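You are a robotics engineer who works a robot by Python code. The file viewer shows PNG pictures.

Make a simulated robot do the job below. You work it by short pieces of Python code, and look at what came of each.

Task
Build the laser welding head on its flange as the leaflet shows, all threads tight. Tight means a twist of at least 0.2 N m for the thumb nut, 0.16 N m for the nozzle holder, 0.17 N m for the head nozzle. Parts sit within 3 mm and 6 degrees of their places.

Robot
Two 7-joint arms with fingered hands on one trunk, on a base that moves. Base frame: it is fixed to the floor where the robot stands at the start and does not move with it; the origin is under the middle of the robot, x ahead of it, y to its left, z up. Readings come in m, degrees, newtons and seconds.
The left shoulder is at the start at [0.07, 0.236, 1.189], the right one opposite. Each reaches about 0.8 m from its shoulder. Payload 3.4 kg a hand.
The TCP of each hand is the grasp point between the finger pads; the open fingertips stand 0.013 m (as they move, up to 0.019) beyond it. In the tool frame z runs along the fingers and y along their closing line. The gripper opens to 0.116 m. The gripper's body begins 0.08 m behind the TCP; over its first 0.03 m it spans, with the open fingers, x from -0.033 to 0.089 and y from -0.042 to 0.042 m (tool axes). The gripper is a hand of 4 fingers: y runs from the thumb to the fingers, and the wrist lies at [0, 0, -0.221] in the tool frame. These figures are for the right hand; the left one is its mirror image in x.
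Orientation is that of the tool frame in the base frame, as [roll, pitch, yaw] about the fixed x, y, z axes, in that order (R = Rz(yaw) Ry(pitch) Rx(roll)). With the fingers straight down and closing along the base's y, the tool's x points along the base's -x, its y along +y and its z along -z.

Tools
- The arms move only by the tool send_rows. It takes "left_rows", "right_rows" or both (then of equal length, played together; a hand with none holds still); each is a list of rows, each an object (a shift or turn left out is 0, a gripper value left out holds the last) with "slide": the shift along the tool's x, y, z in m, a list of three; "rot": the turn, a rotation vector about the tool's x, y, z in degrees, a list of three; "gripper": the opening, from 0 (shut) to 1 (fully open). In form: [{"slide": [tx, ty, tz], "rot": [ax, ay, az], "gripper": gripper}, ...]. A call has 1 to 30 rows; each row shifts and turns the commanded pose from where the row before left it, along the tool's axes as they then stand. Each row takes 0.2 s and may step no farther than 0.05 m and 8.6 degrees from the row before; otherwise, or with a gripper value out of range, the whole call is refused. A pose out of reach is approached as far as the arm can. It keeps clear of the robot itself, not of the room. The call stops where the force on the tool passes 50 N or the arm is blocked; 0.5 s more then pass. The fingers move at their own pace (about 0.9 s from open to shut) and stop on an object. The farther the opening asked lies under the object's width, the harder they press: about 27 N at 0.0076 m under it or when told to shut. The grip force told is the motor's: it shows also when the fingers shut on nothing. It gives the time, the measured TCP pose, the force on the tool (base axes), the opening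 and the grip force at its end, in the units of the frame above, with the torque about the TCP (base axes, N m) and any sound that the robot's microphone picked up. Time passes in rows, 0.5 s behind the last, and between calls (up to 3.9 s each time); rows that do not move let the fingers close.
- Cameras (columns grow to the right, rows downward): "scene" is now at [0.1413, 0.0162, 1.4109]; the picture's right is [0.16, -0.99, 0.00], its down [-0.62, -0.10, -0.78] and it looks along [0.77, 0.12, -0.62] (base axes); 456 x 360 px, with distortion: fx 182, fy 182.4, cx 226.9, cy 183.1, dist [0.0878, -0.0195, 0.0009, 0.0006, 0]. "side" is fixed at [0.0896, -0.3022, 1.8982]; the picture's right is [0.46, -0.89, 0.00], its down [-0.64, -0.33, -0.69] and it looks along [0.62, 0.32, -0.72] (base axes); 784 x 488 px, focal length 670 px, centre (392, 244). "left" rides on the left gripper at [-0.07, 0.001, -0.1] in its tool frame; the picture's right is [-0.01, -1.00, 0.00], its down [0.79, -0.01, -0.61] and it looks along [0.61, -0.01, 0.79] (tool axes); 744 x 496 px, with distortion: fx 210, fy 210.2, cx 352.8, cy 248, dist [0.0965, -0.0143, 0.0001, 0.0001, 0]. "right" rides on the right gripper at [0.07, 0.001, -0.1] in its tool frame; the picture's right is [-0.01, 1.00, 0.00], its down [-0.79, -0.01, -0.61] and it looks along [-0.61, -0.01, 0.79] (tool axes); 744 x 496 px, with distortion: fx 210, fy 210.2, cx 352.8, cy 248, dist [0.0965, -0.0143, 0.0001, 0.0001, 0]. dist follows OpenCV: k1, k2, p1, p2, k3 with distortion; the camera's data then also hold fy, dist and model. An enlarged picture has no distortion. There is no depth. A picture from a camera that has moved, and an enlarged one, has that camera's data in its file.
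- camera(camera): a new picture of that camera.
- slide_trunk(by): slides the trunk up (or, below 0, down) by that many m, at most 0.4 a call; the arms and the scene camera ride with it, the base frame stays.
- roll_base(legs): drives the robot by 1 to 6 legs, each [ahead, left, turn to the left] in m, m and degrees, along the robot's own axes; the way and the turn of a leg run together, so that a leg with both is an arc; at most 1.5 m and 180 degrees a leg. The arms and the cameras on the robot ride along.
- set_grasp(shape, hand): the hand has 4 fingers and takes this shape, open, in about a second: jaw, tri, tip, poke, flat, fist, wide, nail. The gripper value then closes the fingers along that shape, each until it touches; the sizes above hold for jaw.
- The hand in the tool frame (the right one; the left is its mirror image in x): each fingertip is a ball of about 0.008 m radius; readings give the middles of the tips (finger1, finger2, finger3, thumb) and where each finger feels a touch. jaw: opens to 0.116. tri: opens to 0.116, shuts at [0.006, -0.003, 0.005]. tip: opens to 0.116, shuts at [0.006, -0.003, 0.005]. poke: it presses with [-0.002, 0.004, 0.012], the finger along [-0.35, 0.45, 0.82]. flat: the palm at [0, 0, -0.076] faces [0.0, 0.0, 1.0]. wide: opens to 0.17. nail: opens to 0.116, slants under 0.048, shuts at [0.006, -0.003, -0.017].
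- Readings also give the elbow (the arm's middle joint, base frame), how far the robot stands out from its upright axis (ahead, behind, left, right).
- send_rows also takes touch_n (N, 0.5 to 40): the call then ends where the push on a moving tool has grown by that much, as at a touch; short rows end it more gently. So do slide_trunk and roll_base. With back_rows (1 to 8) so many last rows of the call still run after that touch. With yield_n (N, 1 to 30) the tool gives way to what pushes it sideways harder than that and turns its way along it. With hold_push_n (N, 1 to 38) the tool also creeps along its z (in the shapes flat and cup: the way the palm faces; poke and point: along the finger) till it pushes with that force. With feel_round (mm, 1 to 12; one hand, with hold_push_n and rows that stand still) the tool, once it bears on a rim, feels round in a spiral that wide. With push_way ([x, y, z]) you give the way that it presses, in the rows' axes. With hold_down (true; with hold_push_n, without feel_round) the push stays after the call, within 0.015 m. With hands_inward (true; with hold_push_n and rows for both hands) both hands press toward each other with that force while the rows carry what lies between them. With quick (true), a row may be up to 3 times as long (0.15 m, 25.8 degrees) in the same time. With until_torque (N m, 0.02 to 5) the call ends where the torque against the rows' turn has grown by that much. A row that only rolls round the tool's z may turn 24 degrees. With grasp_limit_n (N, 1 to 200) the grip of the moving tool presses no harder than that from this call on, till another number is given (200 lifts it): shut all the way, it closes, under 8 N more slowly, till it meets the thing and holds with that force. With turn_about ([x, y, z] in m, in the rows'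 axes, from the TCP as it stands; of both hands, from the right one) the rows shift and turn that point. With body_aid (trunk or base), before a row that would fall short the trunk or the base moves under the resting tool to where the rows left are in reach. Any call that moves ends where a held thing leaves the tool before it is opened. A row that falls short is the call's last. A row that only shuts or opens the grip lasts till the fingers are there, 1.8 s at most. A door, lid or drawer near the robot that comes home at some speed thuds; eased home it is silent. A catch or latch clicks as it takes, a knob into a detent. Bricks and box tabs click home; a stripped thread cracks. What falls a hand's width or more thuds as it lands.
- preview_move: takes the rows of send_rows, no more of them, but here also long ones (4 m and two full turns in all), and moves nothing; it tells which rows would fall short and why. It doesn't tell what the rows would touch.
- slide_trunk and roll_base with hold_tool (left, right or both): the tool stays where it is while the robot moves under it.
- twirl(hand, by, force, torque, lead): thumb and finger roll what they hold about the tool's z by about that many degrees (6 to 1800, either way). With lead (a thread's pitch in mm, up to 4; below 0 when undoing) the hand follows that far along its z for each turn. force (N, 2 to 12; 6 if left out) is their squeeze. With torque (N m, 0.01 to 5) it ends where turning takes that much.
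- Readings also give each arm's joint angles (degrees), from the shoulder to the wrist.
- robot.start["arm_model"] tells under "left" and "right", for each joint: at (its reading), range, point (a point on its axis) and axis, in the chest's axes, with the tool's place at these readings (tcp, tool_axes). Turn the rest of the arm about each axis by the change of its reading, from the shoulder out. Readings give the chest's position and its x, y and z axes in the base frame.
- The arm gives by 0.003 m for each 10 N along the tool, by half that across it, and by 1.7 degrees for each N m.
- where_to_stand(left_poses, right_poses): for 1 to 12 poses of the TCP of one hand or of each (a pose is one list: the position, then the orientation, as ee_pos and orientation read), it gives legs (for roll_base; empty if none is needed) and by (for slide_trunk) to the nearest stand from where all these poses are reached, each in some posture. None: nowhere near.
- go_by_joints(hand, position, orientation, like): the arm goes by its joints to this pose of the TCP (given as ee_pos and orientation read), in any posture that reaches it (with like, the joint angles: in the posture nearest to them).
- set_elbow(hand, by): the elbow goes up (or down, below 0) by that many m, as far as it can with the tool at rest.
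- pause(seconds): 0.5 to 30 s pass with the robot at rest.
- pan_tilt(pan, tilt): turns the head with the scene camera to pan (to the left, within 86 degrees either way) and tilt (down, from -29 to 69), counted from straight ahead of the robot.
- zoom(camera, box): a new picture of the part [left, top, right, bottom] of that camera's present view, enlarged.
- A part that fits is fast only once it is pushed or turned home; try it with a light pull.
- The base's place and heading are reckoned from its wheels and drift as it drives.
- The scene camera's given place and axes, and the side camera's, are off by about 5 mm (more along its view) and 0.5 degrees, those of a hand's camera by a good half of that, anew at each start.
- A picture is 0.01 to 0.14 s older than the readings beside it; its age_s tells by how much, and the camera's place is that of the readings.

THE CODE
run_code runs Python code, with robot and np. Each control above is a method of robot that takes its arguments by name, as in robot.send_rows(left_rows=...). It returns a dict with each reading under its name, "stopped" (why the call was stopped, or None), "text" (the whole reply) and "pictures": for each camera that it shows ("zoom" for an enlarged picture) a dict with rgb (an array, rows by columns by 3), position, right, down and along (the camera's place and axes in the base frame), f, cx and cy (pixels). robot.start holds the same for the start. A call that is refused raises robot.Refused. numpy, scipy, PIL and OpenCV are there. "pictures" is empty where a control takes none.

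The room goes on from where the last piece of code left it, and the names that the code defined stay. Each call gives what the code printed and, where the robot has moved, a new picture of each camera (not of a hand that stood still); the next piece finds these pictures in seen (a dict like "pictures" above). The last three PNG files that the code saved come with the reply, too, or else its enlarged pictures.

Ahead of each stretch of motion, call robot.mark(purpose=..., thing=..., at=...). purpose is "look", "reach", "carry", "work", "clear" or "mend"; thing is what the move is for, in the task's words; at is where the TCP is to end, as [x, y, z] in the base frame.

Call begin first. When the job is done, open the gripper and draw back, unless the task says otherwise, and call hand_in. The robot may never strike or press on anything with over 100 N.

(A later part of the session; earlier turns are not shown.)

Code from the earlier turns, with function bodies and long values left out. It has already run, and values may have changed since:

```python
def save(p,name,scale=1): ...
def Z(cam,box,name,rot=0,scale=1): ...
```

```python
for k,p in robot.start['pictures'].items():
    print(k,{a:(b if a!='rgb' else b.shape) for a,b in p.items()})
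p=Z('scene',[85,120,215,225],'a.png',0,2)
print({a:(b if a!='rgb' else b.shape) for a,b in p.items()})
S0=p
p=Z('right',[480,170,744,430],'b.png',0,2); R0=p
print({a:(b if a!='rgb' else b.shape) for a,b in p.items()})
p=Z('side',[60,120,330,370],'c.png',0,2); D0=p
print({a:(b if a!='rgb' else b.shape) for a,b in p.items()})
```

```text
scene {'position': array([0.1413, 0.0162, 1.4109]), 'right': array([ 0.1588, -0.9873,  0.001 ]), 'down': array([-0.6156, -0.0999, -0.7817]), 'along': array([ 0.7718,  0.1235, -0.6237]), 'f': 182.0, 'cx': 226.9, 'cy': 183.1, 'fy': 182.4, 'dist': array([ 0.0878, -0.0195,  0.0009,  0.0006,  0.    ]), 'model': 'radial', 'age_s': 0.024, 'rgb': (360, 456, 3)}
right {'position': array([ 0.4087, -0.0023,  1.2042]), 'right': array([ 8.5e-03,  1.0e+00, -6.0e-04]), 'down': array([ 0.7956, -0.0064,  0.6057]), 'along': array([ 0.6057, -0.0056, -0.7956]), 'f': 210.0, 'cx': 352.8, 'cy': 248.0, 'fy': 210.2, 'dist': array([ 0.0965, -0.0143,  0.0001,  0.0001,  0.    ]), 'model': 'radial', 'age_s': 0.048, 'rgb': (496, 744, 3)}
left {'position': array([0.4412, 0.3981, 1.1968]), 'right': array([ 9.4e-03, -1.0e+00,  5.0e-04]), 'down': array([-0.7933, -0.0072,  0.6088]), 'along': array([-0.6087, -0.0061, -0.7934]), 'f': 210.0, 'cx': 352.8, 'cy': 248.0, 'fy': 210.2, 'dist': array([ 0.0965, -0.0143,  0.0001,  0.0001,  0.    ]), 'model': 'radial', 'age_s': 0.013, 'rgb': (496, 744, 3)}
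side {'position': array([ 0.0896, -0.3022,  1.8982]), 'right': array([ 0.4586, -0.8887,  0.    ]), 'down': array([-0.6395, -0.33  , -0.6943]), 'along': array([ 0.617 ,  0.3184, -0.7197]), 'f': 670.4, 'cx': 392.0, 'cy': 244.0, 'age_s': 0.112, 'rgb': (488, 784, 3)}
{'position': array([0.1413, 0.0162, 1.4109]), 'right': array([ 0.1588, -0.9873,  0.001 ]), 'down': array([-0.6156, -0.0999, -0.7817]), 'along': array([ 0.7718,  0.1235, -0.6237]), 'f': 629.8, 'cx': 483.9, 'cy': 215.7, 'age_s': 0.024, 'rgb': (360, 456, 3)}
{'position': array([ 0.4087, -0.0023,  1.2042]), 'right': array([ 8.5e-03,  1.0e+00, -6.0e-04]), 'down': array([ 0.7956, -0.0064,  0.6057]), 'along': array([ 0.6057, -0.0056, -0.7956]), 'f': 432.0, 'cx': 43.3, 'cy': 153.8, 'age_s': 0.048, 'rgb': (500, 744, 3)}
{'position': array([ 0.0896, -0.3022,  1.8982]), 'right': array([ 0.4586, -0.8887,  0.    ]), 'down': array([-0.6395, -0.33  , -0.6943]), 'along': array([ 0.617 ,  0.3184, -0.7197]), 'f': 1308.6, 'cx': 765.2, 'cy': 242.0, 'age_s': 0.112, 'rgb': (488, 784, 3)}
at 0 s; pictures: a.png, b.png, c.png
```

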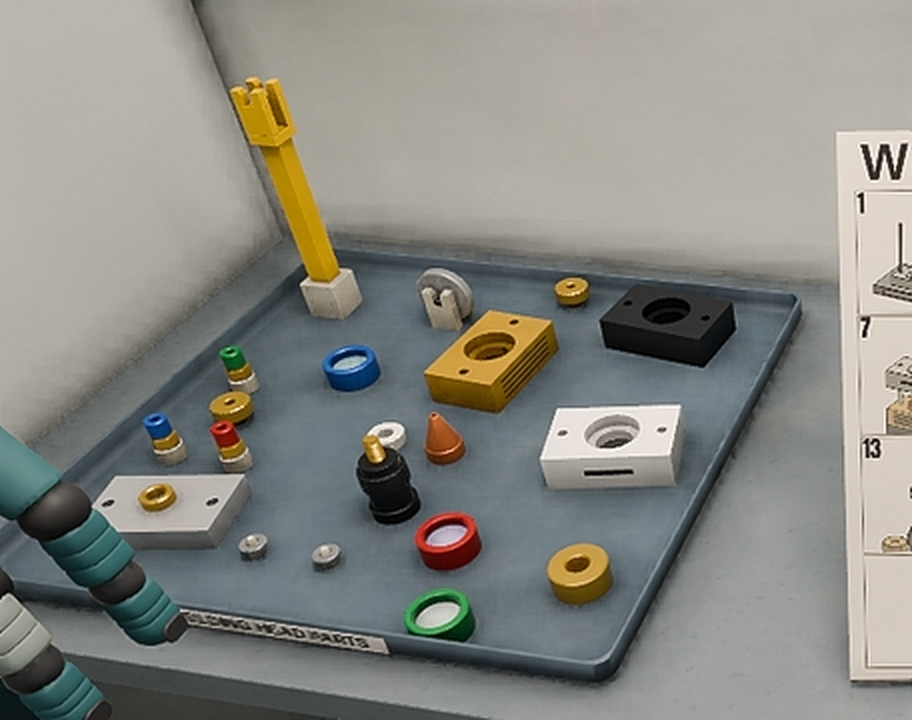

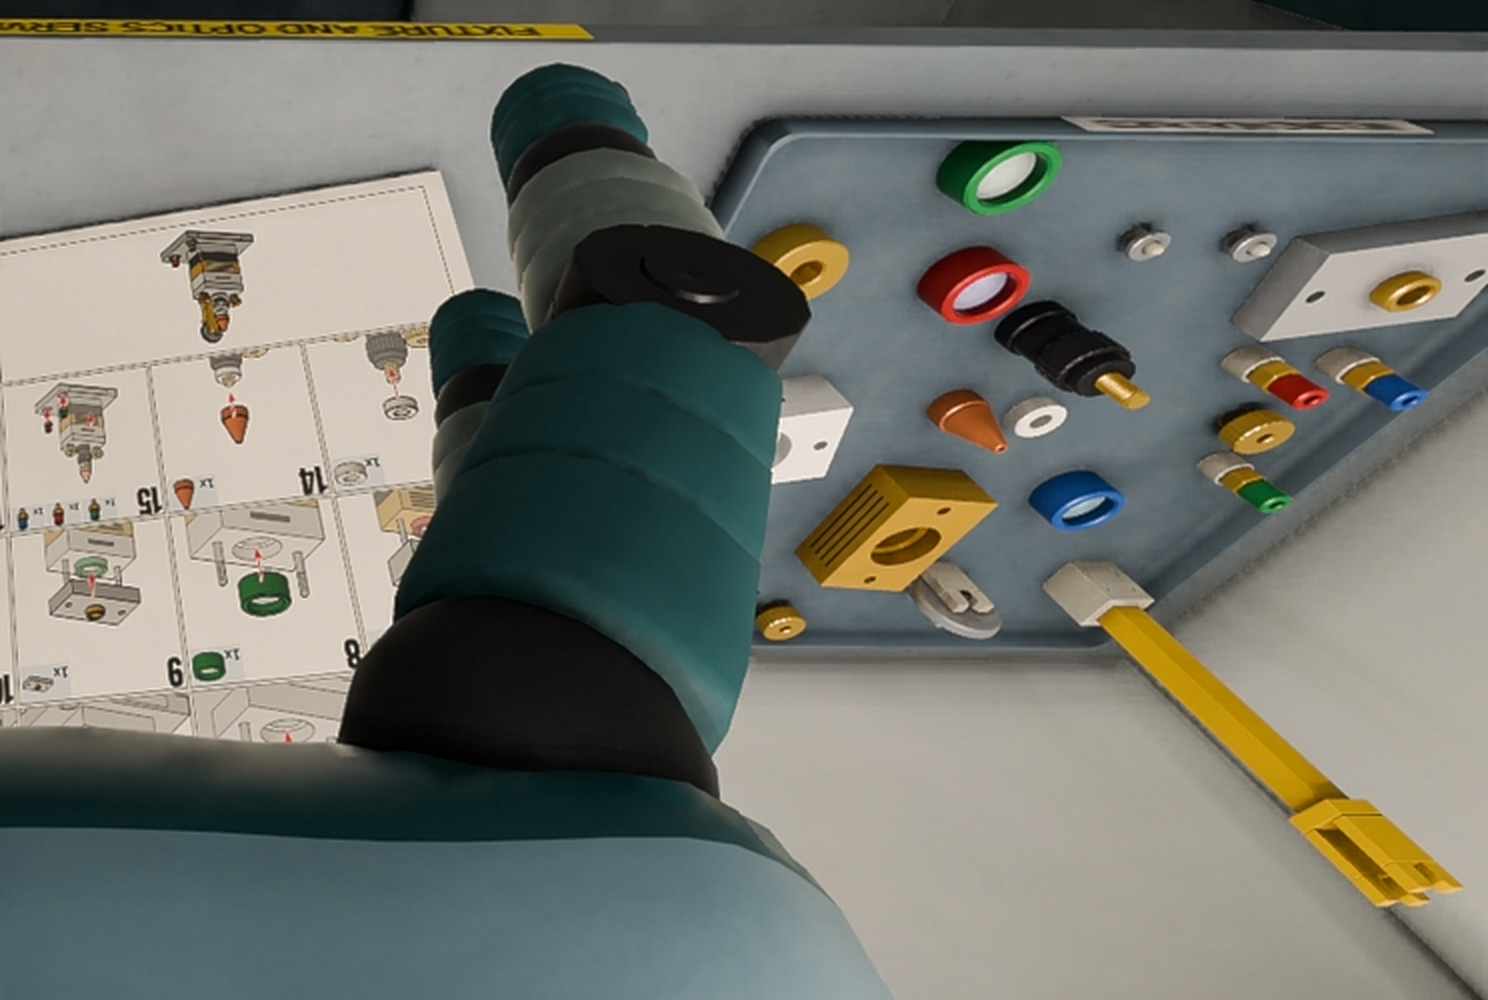

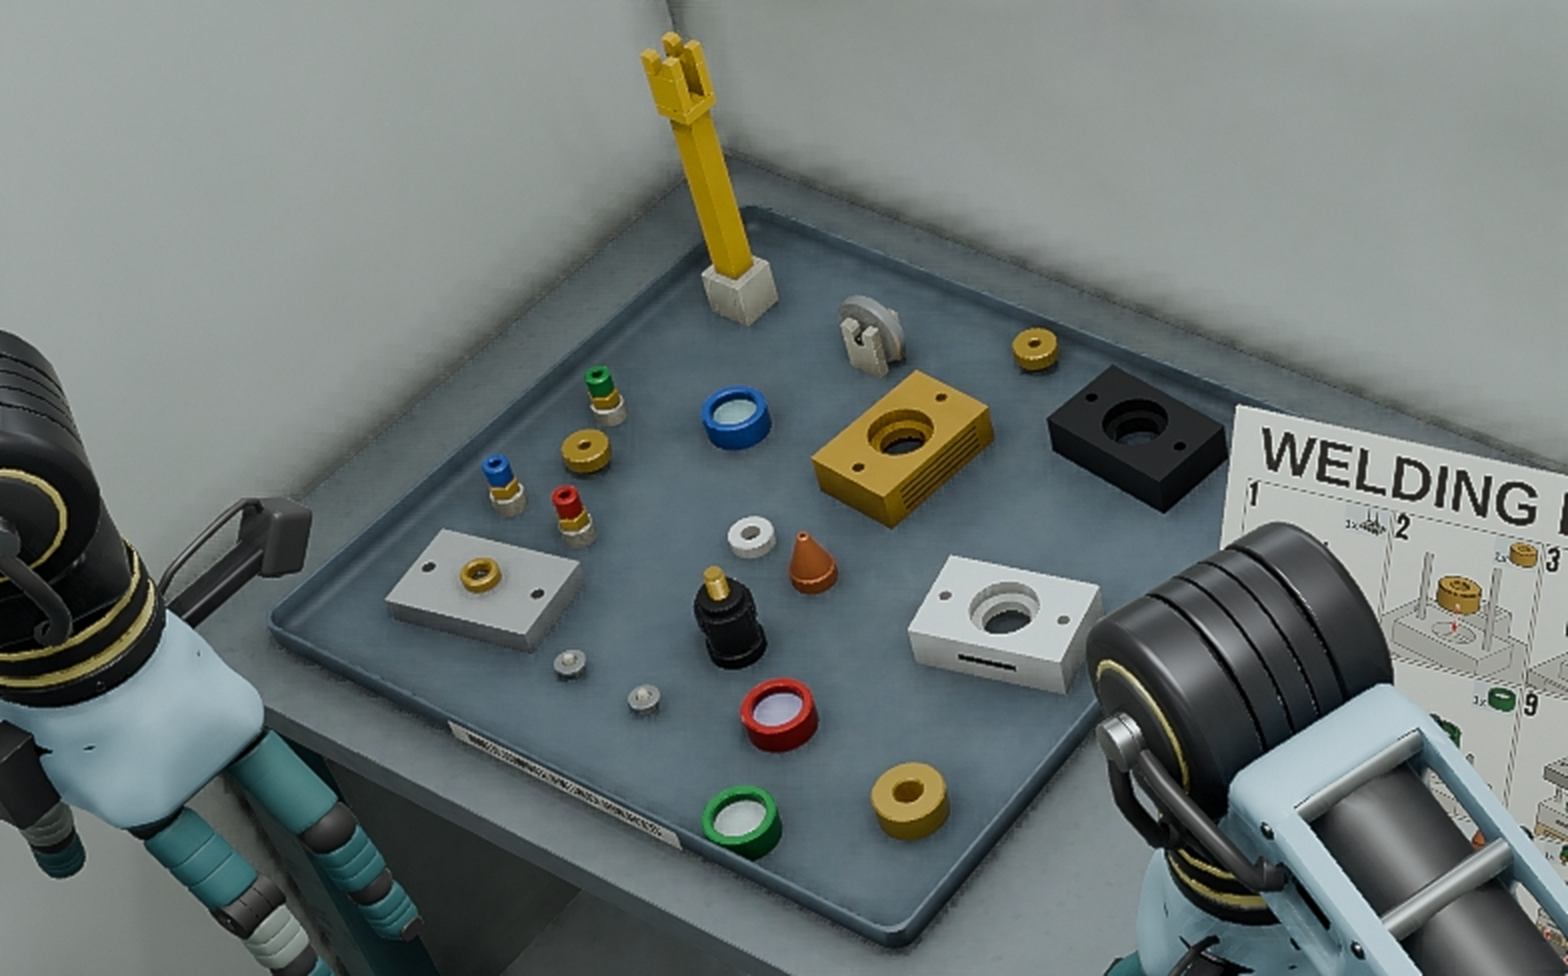

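```python
import cv2
from scipy.spatial.transform import Rotation as Rot
from scipy.optimize import least_squares
np.set_printoptions(precision=4,suppress=True,linewidth=150)
def camR(p): return np.array([p['right'],p['down'],p['along']],float)
def ray(p,u,v):
    fy=p.get('fy',p['f'])
    if 'dist' in p:
        K=np.array([[p['f'],0,p['cx']],[0,fy,p['cy']],[0,0,1.]])
        x,y=cv2.undistortPointsIter(np.array([[[u,v]]],float),K,np.array(p['dist'],float),None,None,(3,100,1e-10))[0,0]
    else: x,y=(u-p['cx'])/p['f'],(v-p['cy'])/fy
    d=camR(p).T@np.array([x,y,1.]); return np.array(p['position'],float),d/np.linalg.norm(d)
def proj(p,X):
    X=np.atleast_2d(np.array(X,float)); q=(X-p['position'])@camR(p).T
    x=q[:,0]/q[:,2]; y=q[:,1]/q[:,2]
    if 'dist' in p:
        k1,k2,p1,p2,k3=p['dist']; r2=x*x+y*y; s=1+k1*r2+k2*r2**2+k3*r2**3
        x,y=x*s+2*p1*x*y+p2*(r2+2*x*x), y*s+p1*(r2+2*y*y)+2*p2*x*y
    return np.c_[p['f']*x+p['cx'],p.get('fy',p['f'])*y+p['cy']]
def tri(obs):
    A=np.zeros((3,3));b=np.zeros(3);rs=[]
    for p,u,v in obs:
        o,d=ray(p,u,v);M=np.eye(3)-np.outer(d,d);A+=M;b+=M@o;rs.append((o,M))
    X=np.linalg.solve(A,b); return X,np.array([np.linalg.norm(M@(X-o)) for o,M in rs])
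def onz(p,u,v,z):
    o,d=ray(p,u,v); return o+d*(z-o[2])/d[2]
pts={ # S0, R0, D0 in 2x display
'goldring':((578,564),(808,267),(908,790)),
'green':((438,609),(1011,176),(740,814)),
'red':((447,533),(983,290),(778,707)),
'blue':((350,360),(1084,507),(735,410)),
'nozzletip':((433,413),(1002,450),(802,537)),
'holdertip':((371,440),(1138,401),(713,574)),
'ceramic':((387,432),(1041,420),(751,533)),
'wash1':((253,541),(1258,247),(569,657)),
'wash2':((326,551),(1152,246),(643,693)),
'nut1':((230,403),(1264,437),(585,446)),
'nut2':((572,286),(784,628),(1035,344)),
'fitb':((154,419),(1411,400),(496,462)),
'fitr':((221,428),(1312,399),(565,494)),
'fitg':((230,351),(1277,504),(597,374)),
'coverboss':((156,493),(1413,294),(479,572)),
'coverh1':((108,503),(1475,275),(428,567)),
'coverh2':((212,501),(1315,297),(537,593)),
'goldh1':((463,371),(944,511),(859,467)),
'goldh2':((513,322),(870,580),(941,397)),
'whiteh1':((562,433),(821,445),(945,596)),
'whiteh2':((664,431),None,(1063,620)),
'blackh1':((627,303),None,(1092,397)),
'blackh2':((704,318),None,(1180,446)),
'armtop':((259,86),(1425,892),(672,51)),
}
P0={}
for k,o in pts.items():
    obs=[(p,q[0]/2,q[1]/2) for p,q in zip((S0,R0,D0),o) if q]
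    X,e=tri(obs);P0[k]=X;print(k,X,e*1000)
```

```text
goldring [0.6443 0.3332 0.8697] [3.1284 2.3516 4.7248]
green [0.5948 0.3967 0.8712] [4.259  1.1302 4.8521]
red [0.657  0.4234 0.8703] [3.9825 1.2783 4.8459]
blue [0.8156 0.5796 0.872 ] [4.6278 1.6954 4.7708]
nozzletip [0.7441 0.4711 0.8913] [5.0823 0.1735 4.9688]
holdertip [0.6868 0.4766 0.9146] [4.2632 0.4662 4.7038]
ceramic [0.7489 0.5157 0.866 ] [4.1313 1.1598 4.5504]
wash1 [0.6362 0.5431 0.8655] [4.0629 0.747  4.5009]
wash2 [0.6356 0.4938 0.8648] [3.9976 0.7801 4.5351]
nut1 [0.7543 0.6338 0.8734] [4.657  0.2184 4.6579]
nut2 [0.9375 0.4606 0.8727] [3.4446 2.0858 4.5751]
fitb [0.7112 0.6532 0.8902] [5.0608 0.3681 5.1372]
fitr [0.7105 0.6044 0.8894] [4.8613 0.2562 5.0837]
fitg [0.7894 0.6502 0.8911] [4.6989 0.8445 4.7256]
coverboss [0.6528 0.614  0.88  ] [5.172  0.473  4.7468]
coverh1 [0.6473 0.6473 0.8721] [4.9818 0.4257 4.6037]
coverh2 [0.6602 0.584  0.8715] [4.8524 0.2165 4.706 ]
goldh1 [0.805  0.4833 0.8817] [4.3411 1.0076 5.0605]
goldh2 [0.8704 0.4763 0.8814] [3.9444 1.169  4.8786]
whiteh1 [0.7509 0.3864 0.8806] [3.6901 1.178  4.7874]
whiteh2 [0.7706 0.3242 0.8743] [2.7623 2.7623]
blackh1 [0.9134 0.4034 0.8779] [4.2767 4.2767]
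blackh2 [0.9046 0.339  0.8766] [3.9578 3.9578]
armtop [0.896  0.6406 1.0443] [3.7222 3.8179 4.5983]
at 0 s; pictures: none, as the robot has not moved
```

```python
SF=Z('scene',[320,180,396,240],'a.png',0,2)
DF=Z('side',[540,400,670,488],'b.png',0,1.5)
RF=Z('right',[40,205,200,330],'c.png',0,2)
```

```text
at 0 s; pictures: a.png, b.png, c.png
```

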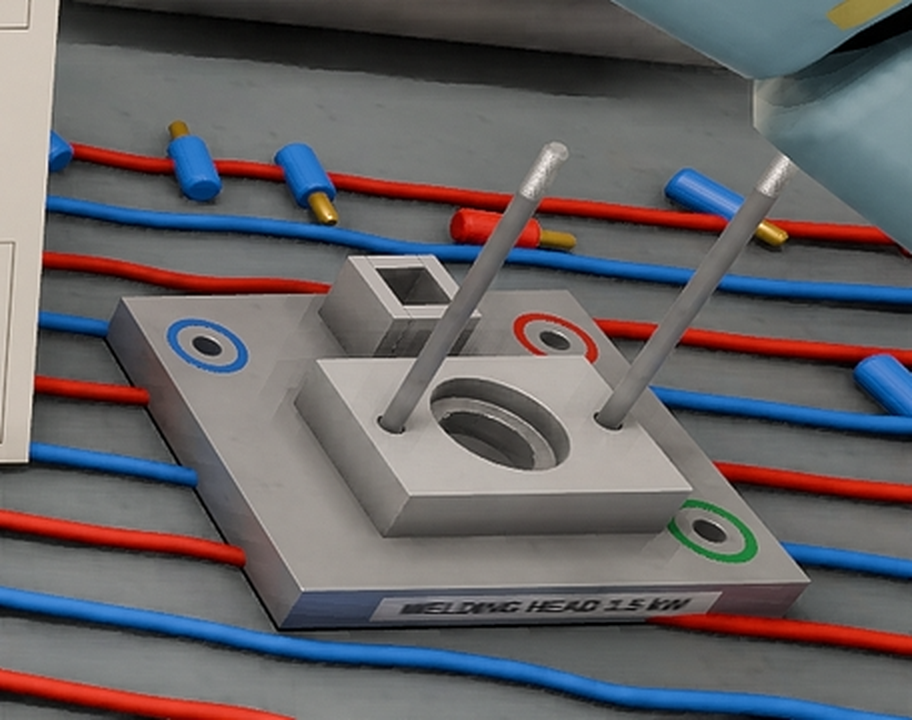

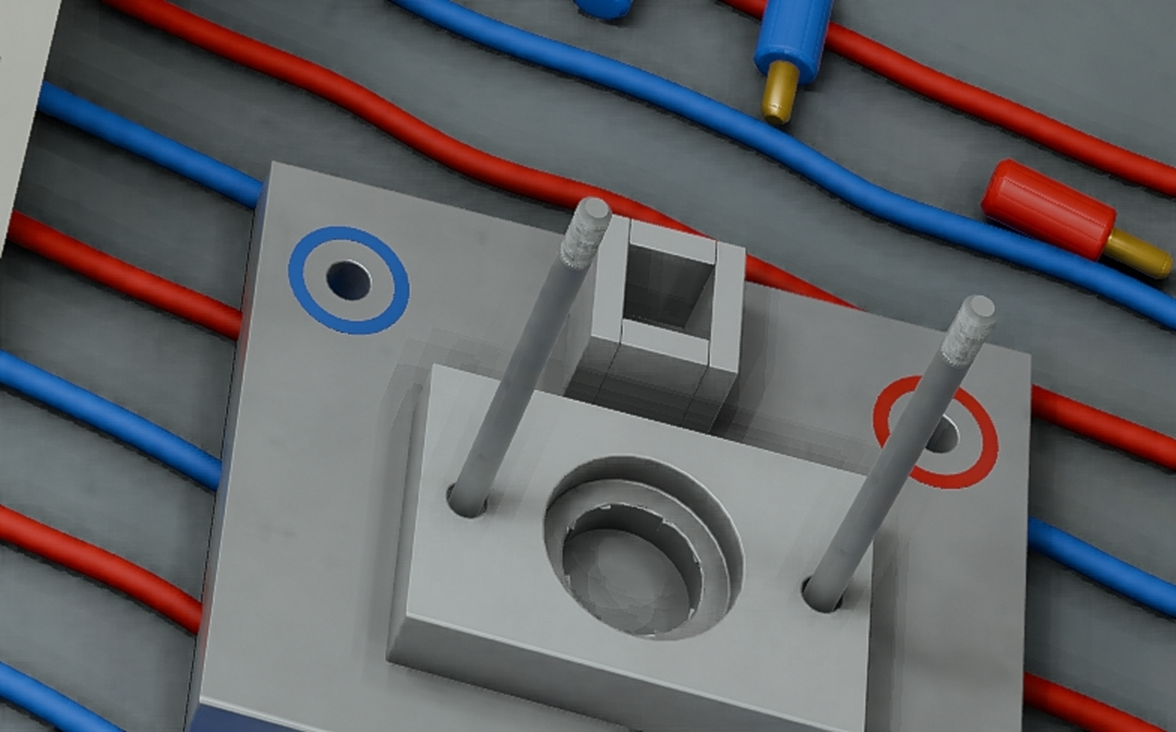

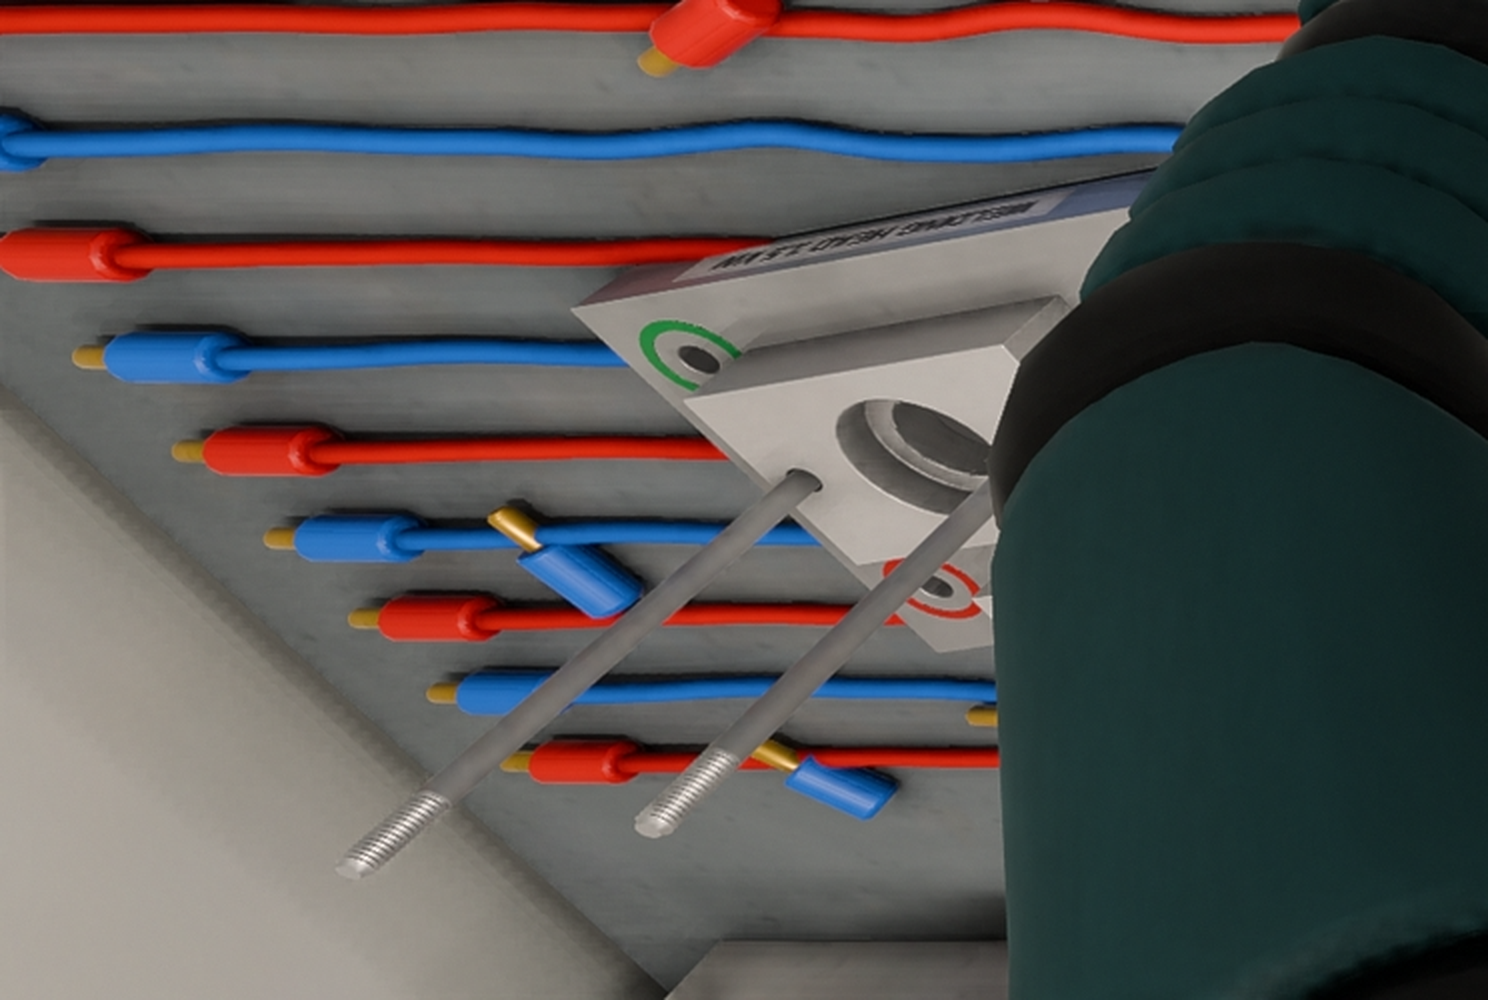

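```python
save(robot.start['pictures']['scene'],'a.png',3)
save(robot.start['pictures']['left'],'b.png',2)
save(robot.start['pictures']['right'],'c.png',2)
```

```text
at 0 s; pictures: a.png, b.png, c.png
```

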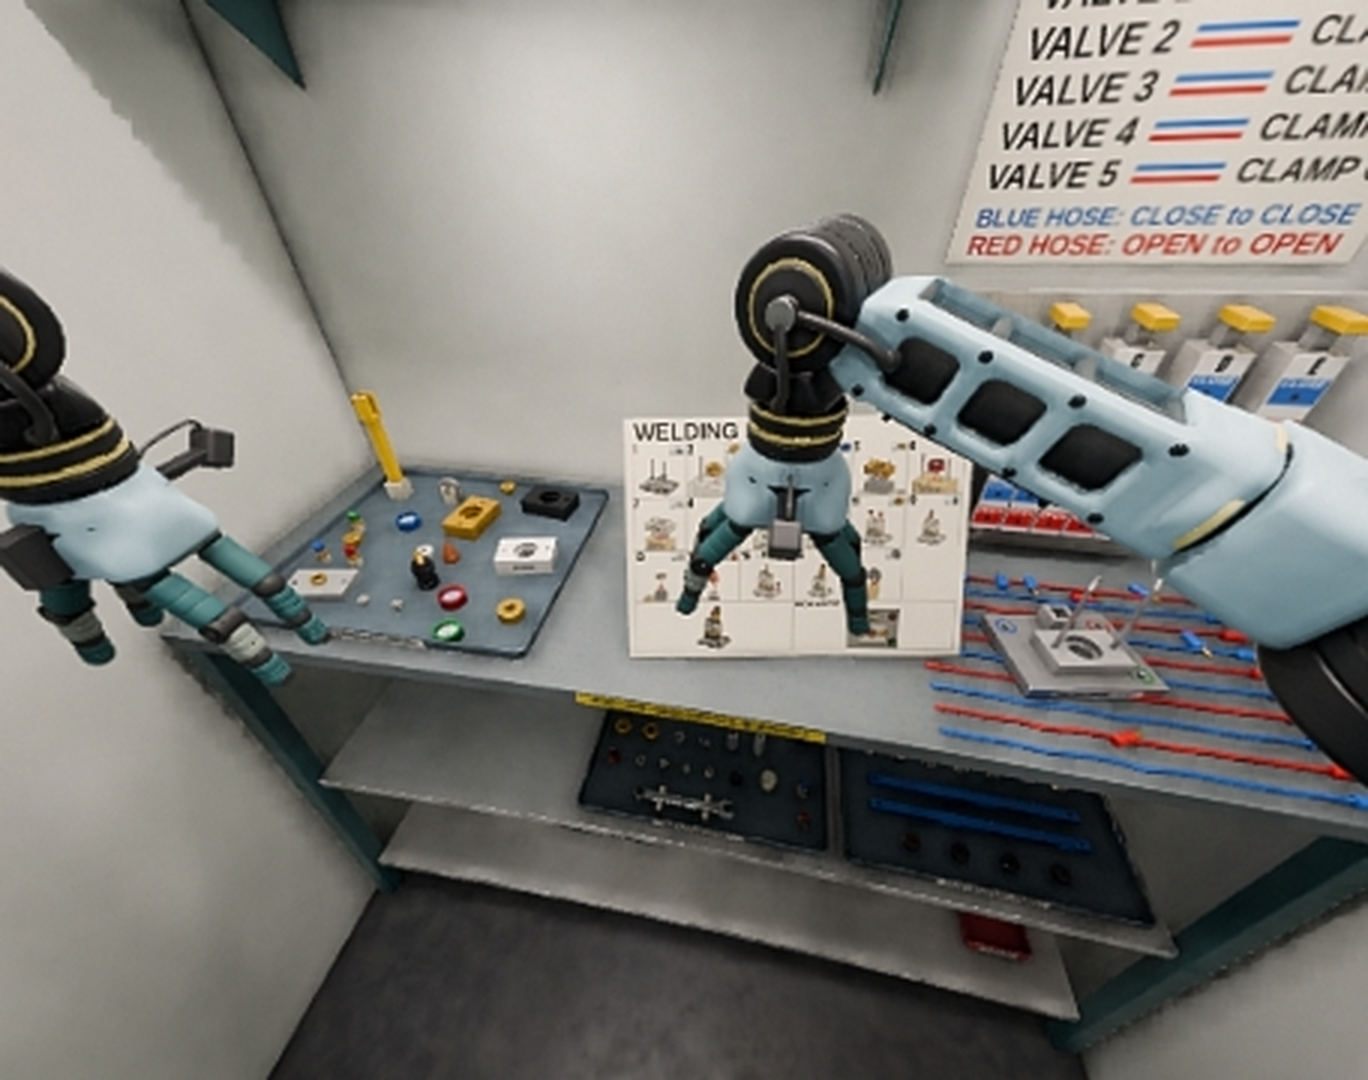

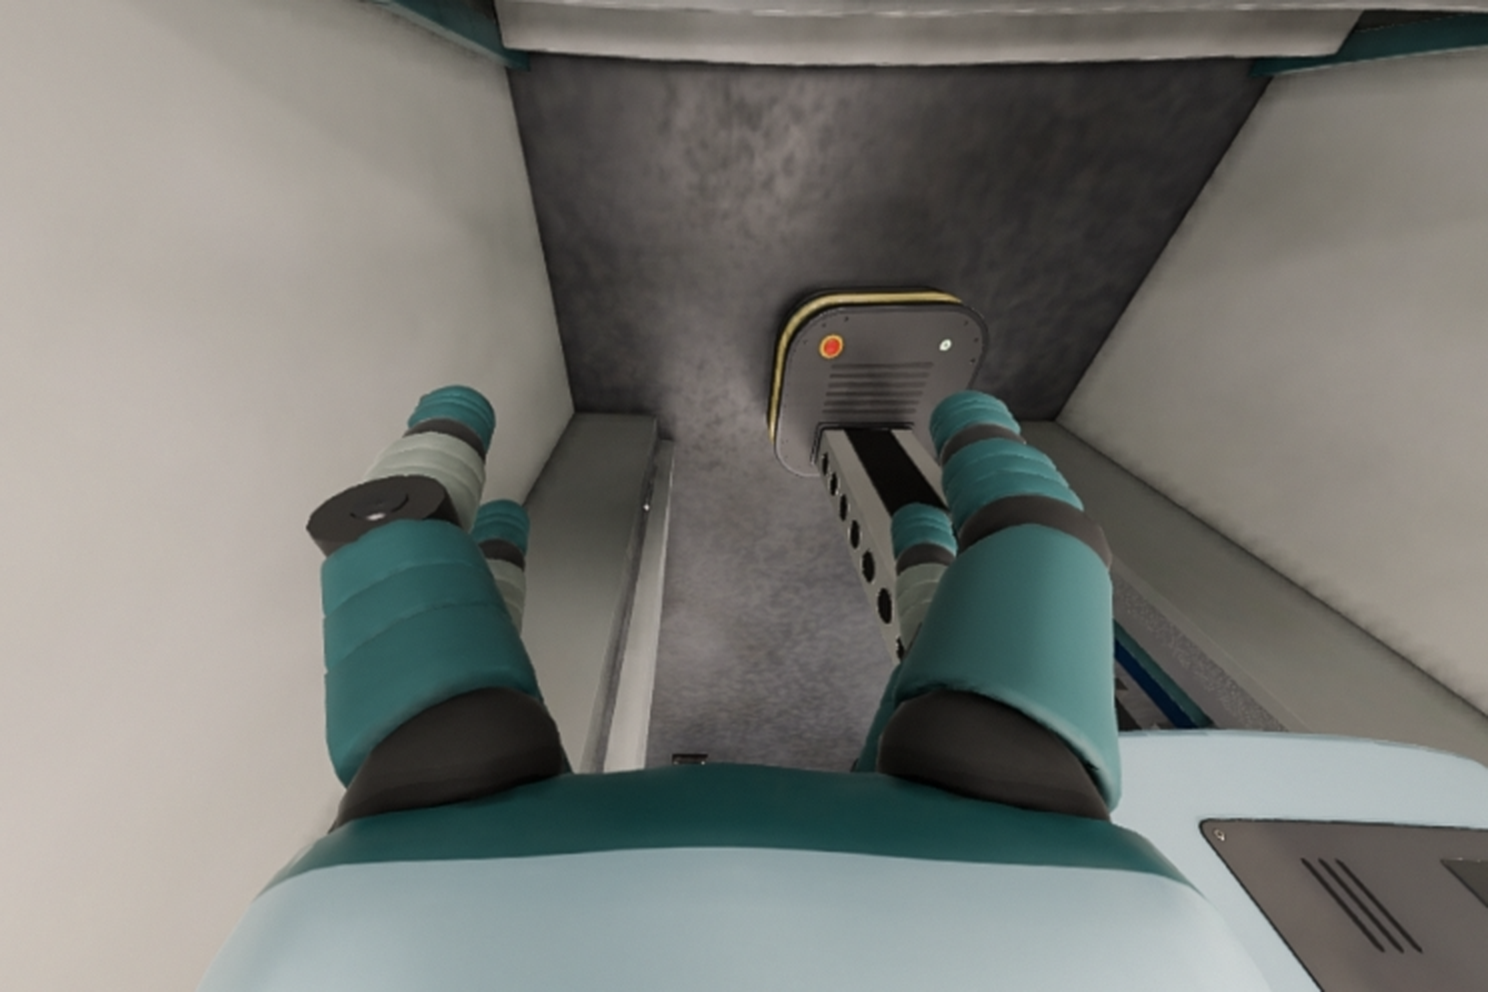

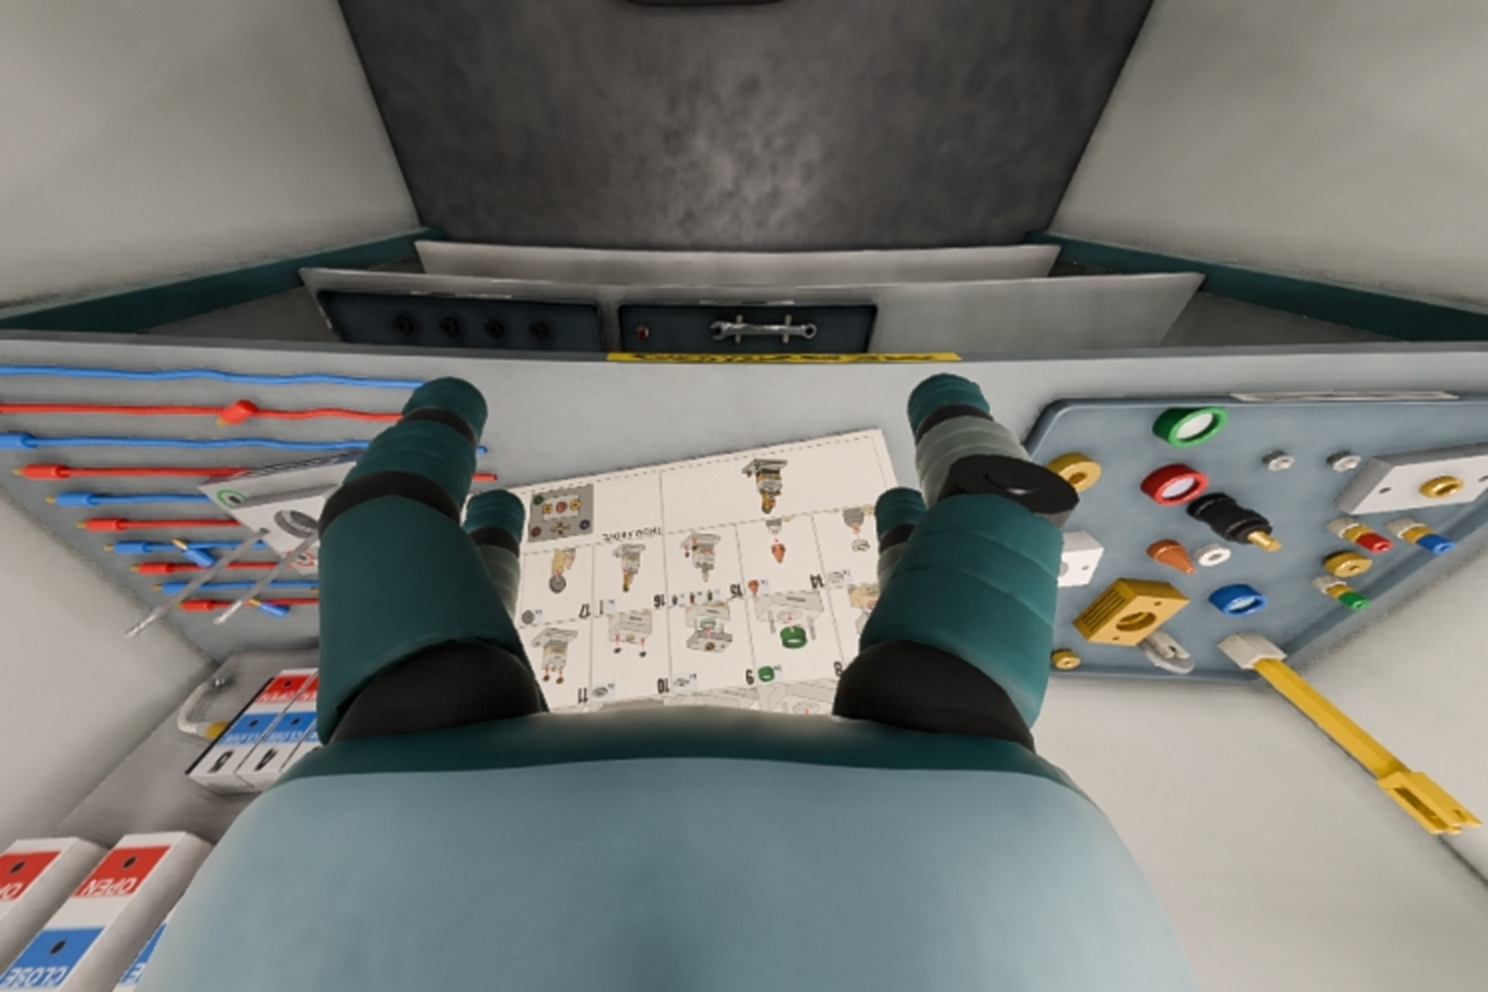

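```python
sp=robot.start['pictures']
def T(*o):
    X,e=tri([(p,u/s,v/s) for p,s,u,v in o]); return X,np.round(e*1000,1)
print('rodL top',T((SF,2,556,151),(DF,1.5,594,209),(RF,2,652,826)))
print('rodR top',T((DF,1.5,978,306),(RF,2,351,869)))
print('rodR base',T((SF,2,606,421),(DF,1.5,822,594),(RF,2,805,480)))
print('rodL base',T((SF,2,392,424),(DF,1.5,466,499)))
print('blue',T((SF,2,207,345),(DF,1.5,348,280)))
print('red',T((SF,2,555,340),(DF,1.5,936,432),(RF,2,934,587)))
print('green',T((SF,2,708,530),(RF,2,699,360)))
print('corner FR',T((SF,2,810,580),(RF,2,571,309)))
print('corner BR',T((SF,2,568,290),(DF,1.5,1030,354),(RF,2,938,652)))
print('corner BL',T((SF,2,122,297),(DF,1.5,272,161)))
print('corner FL',T((SF,2,302,590),(DF,1.5,202,699)))
s,r_,l=sp['scene'],sp['right'],sp['left']
print('low shelf L',T((s,3,380,860),(r_,2,1060,246),(l,2,503,46)))
print('low shelf R',T((s,3,1078,1018),(r_,2,415,241),(l,2,1337,53)))
print('mid shelf L',T((s,3,320,783),(r_,2,1204,274)))
print('mid shelf R',T((s,3,1177,953),(r_,2,299,268)))
print('label L',T((s,3,577,697),(r_,2,960,356)))
print('label R',T((s,3,824,736),(r_,2,607,356)))
print('leaflet BL',T((s,3,631,657),(r_,2,880,430)))
print('leaflet TL',T((s,3,624,419),(sp['side'],1,316,224)))
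print('leaflet TR',T((s,3,972,412),(sp['side'],1,570,278)))
print('leaflet BR',T((s,3,961,654),(sp['side'],1,531,445)))
for u,v in [(508,68),(575,412),(1275,75),(1055,420),(860,287),(770,400),(990,340),(800,300),(655,416)]:
    print('floor',u,v,onz(l,u/2,v/2,0.0),onz(l,u/2,v/2,0.1))
print('bracket',T((s,3,878,93),(s,3,878,93)) if 0 else '')
print('back corner',onz(sp['side'],173,160,0.855),onz(s,372/3,466/3,0.855))
```

```text
rodL top (array([ 0.6766, -0.3574,  0.9966]), array([3.7, 1.5, 2.5]))
rodR top (array([ 0.6895, -0.4209,  0.9958]), array([0.3, 0.3]))
rodR base (array([ 0.6894, -0.4239,  0.8843]), array([4. , 1.6, 2.7]))
rodL base (array([ 0.6715, -0.3571,  0.8917]), array([1.3, 1.3]))
blue (array([ 0.7191, -0.324 ,  0.8708]), array([0.8, 0.8]))
red (array([ 0.7454, -0.4384,  0.8646]), array([4.4, 1.6, 3. ]))
green (array([ 0.6805, -0.4696,  0.8495]), array([0.9, 0.9]))
corner FR (array([ 0.6646, -0.4918,  0.8493]), array([1., 1.]))
corner BR (array([ 0.7706, -0.4514,  0.8649]), array([4.7, 1.7, 3.3]))
corner BL (array([ 0.7384, -0.3025,  0.8703]), array([0.7, 0.7]))
corner FL (array([ 0.622 , -0.3248,  0.8682]), array([1.6, 1.6]))
low shelf L (array([0.5695, 0.7339, 0.1384]), array([1.7, 2.1, 3.2]))
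low shelf R (array([ 0.5417, -0.6166,  0.1416]), array([4.8, 6.9, 3.2]))
mid shelf L (array([0.5706, 0.7398, 0.449 ]), array([2.1, 2.1]))
mid shelf R (array([ 0.553 , -0.6425,  0.4236]), array([3.4, 3.4]))
label L (array([0.5403, 0.2119, 0.8365]), array([0.9, 0.9]))
label R (array([ 0.5371, -0.0909,  0.8322]), array([0.7, 0.7]))
leaflet BL (array([0.6002, 0.1562, 0.8523]), array([1.2, 1.2]))
leaflet TL (array([0.7445, 0.1809, 1.1159]), array([2.5, 2.5]))
leaflet TR (array([ 0.8226, -0.2328,  1.1167]), array([1.9, 1.9]))
leaflet BR (array([ 0.6716, -0.2634,  0.8586]), array([1.1, 1.1]))
floor 508 68 [0.5559 0.7787 0.    ] [0.5463 0.7469 0.1   ]
floor 575 412 [-0.1548  0.7943  0.    ] [-0.105   0.7612  0.1   ]
floor 1275 75 [ 0.5296 -0.6722  0.    ] [ 0.5223 -0.5827  0.1   ]
floor 1055 420 [-0.1798 -0.6584  0.    ] [-0.1279 -0.5702  0.1   ]
floor 860 287 [0.195  0.0031 0.    ] [0.2156 0.0361 0.1   ]
floor 770 400 [-0.108   0.1967  0.    ] [-0.0621  0.2136  0.1   ]
floor 990 340 [ 0.0594 -0.3726  0.    ] [ 0.0913 -0.3082  0.1   ]
floor 800 300 [0.167  0.1495 0.    ] [0.1899 0.1703 0.1   ]
floor 655 416 [-0.164   0.5498  0.    ] [-0.1135  0.5371  0.1   ]
bracket 
back corner [0.992  0.7696 0.855 ] [0.9902 0.7634 0.855 ]
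at 0 s; pictures: none, as the robot has not moved
```

```python
AM=robot.start['arm_model']
def fk(hand,q,full=False):
    m=AM[hand]; R=np.eye(3); t=np.zeros(3); P=[];A=[]
    for i in range(7):
        a=np.array(m['axis'][i]);a=a/np.linalg.norm(a);p=np.array(m['point'][i])
        P.append(R@p+t);A.append(R@a)
        Ri=Rot.from_rotvec(a*np.radians(q[i]-m['at'][i])).as_matrix()
        t=t+R@(p-Ri@p); R=R@Ri
    pos=R@np.array(m['tcp'])+t; Rt=R@np.array(m['tool_axes']).T
    return (pos,Rt,np.array(P),np.array(A)) if full else (pos,Rt)
for q in ([90,0,0,2,0,0,0],[90,90,0,2,0,0,0],[0,0,0,2,0,0,0],[0,0,0,90,0,0,0]):
    pos,Rt,P,A=fk('left',q,True); print(q,pos); print(P); 
m=AM['left']
for e in (2,10,20,30,40,50,60,90,120,144):
    pos,Rt,P,A=fk('left',[90,0,0,e,0,0,0],True); print(e,np.linalg.norm(P[5]-P[1]))
def W(l):
    r=robot.where_to_stand(left_poses=l); print(r['text'])
W([[0.68,-0.39,0.92,180,0,90],[0.644,0.333,0.87,180,0,0]])
W([[0.69,-0.42,1.02,180,0,90],[0.68,-0.39,0.92,180,0,90],[0.653,0.614,0.87,180,0,0],[0.91,0.37,0.87,180,0,0]])
W([[0.69,-0.42,1.02,180,0,90],[0.754,0.634,0.87,180,0,0],[0.9375,0.46,0.87,180,0,0]])
```

```text
[90, 0, 0, 2, 0, 0, 0] [0.866  0.2343 0.021 ]
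[[0.067  0.1674 0.0005]
 [0.067  0.2343 0.0006]
 [0.1491 0.2343 0.0008]
 [0.3404 0.2343 0.0299]
 [0.4385 0.2343 0.0049]
 [0.6448 0.2343 0.0127]
 [0.6997 0.2343 0.0147]]
[90, 90, 0, 2, 0, 0, 0] [0.067  1.0333 0.0202]
[[0.067  0.1674 0.0005]
 [0.067  0.2343 0.0006]
 [0.067  0.3164 0.0007]
 [0.0669 0.5078 0.0297]
 [0.067  0.6058 0.0045]
 [0.067  0.8121 0.0121]
 [0.067  0.867  0.0141]]
[0, 0, 0, 2, 0, 0, 0] [ 0.0874  0.2355 -0.7984]
[[ 0.067   0.1674  0.0005]
 [ 0.067   0.2343  0.0006]
 [ 0.0672  0.2344 -0.0815]
 [ 0.0963  0.2348 -0.2728]
 [ 0.0713  0.2349 -0.3709]
 [ 0.0791  0.2351 -0.5772]
 [ 0.0811  0.2352 -0.6321]]
[0, 0, 0, 90, 0, 0, 0] [ 0.6213  0.2348 -0.3001]
[[ 0.067   0.1674  0.0005]
 [ 0.067   0.2343  0.0006]
 [ 0.0672  0.2344 -0.0815]
 [ 0.0963  0.2348 -0.2728]
 [ 0.1935  0.2347 -0.3013]
 [ 0.3999  0.2347 -0.3007]
 [ 0.4549  0.2348 -0.3006]]
2 0.5778778474663965
10 0.5797712555943598
20 0.5781766815467486
30 0.5721936189049597
40 0.56186797791393
50 0.5472790295007618
60 0.5285388655116341
90 0.4490074273744822
120 0.33911714413442157
144 0.2345435761918175
legs: [[0.225, -0.225, 0.0], [0.0, 0.0, -30.0]]
by: -0.1
legs: None
by: None
legs: None
by: None
at 0 s; pictures: scene, side
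```

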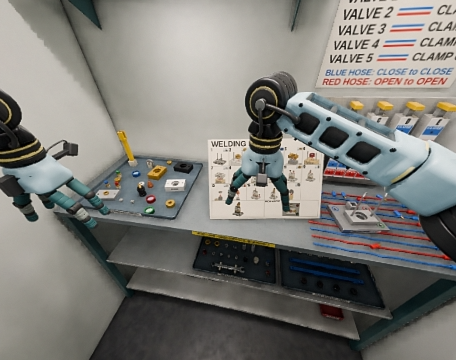

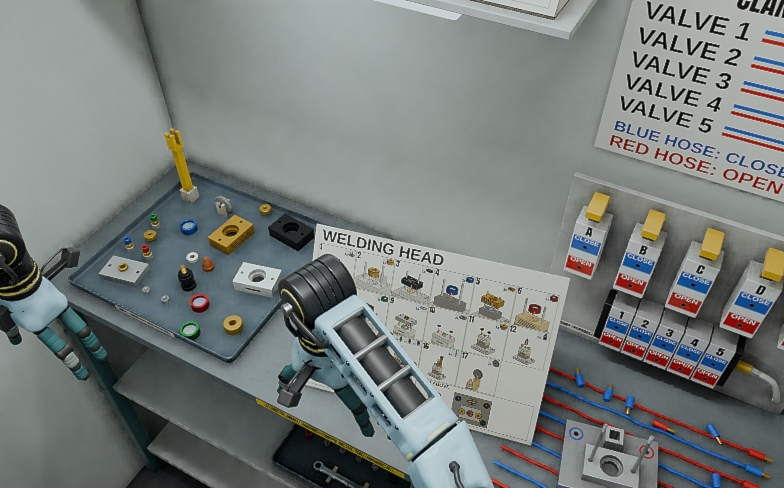

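```python
LB=Z('left',[360,125,520,255],'a.png',0,1.5)
SH=Z('scene',[215,130,305,225],'b.png',0,2)
DH=Z('side',[255,300,405,450],'c.png',0,1.5)
```

```text
at 0 s; pictures: a.png, b.png, c.png
```

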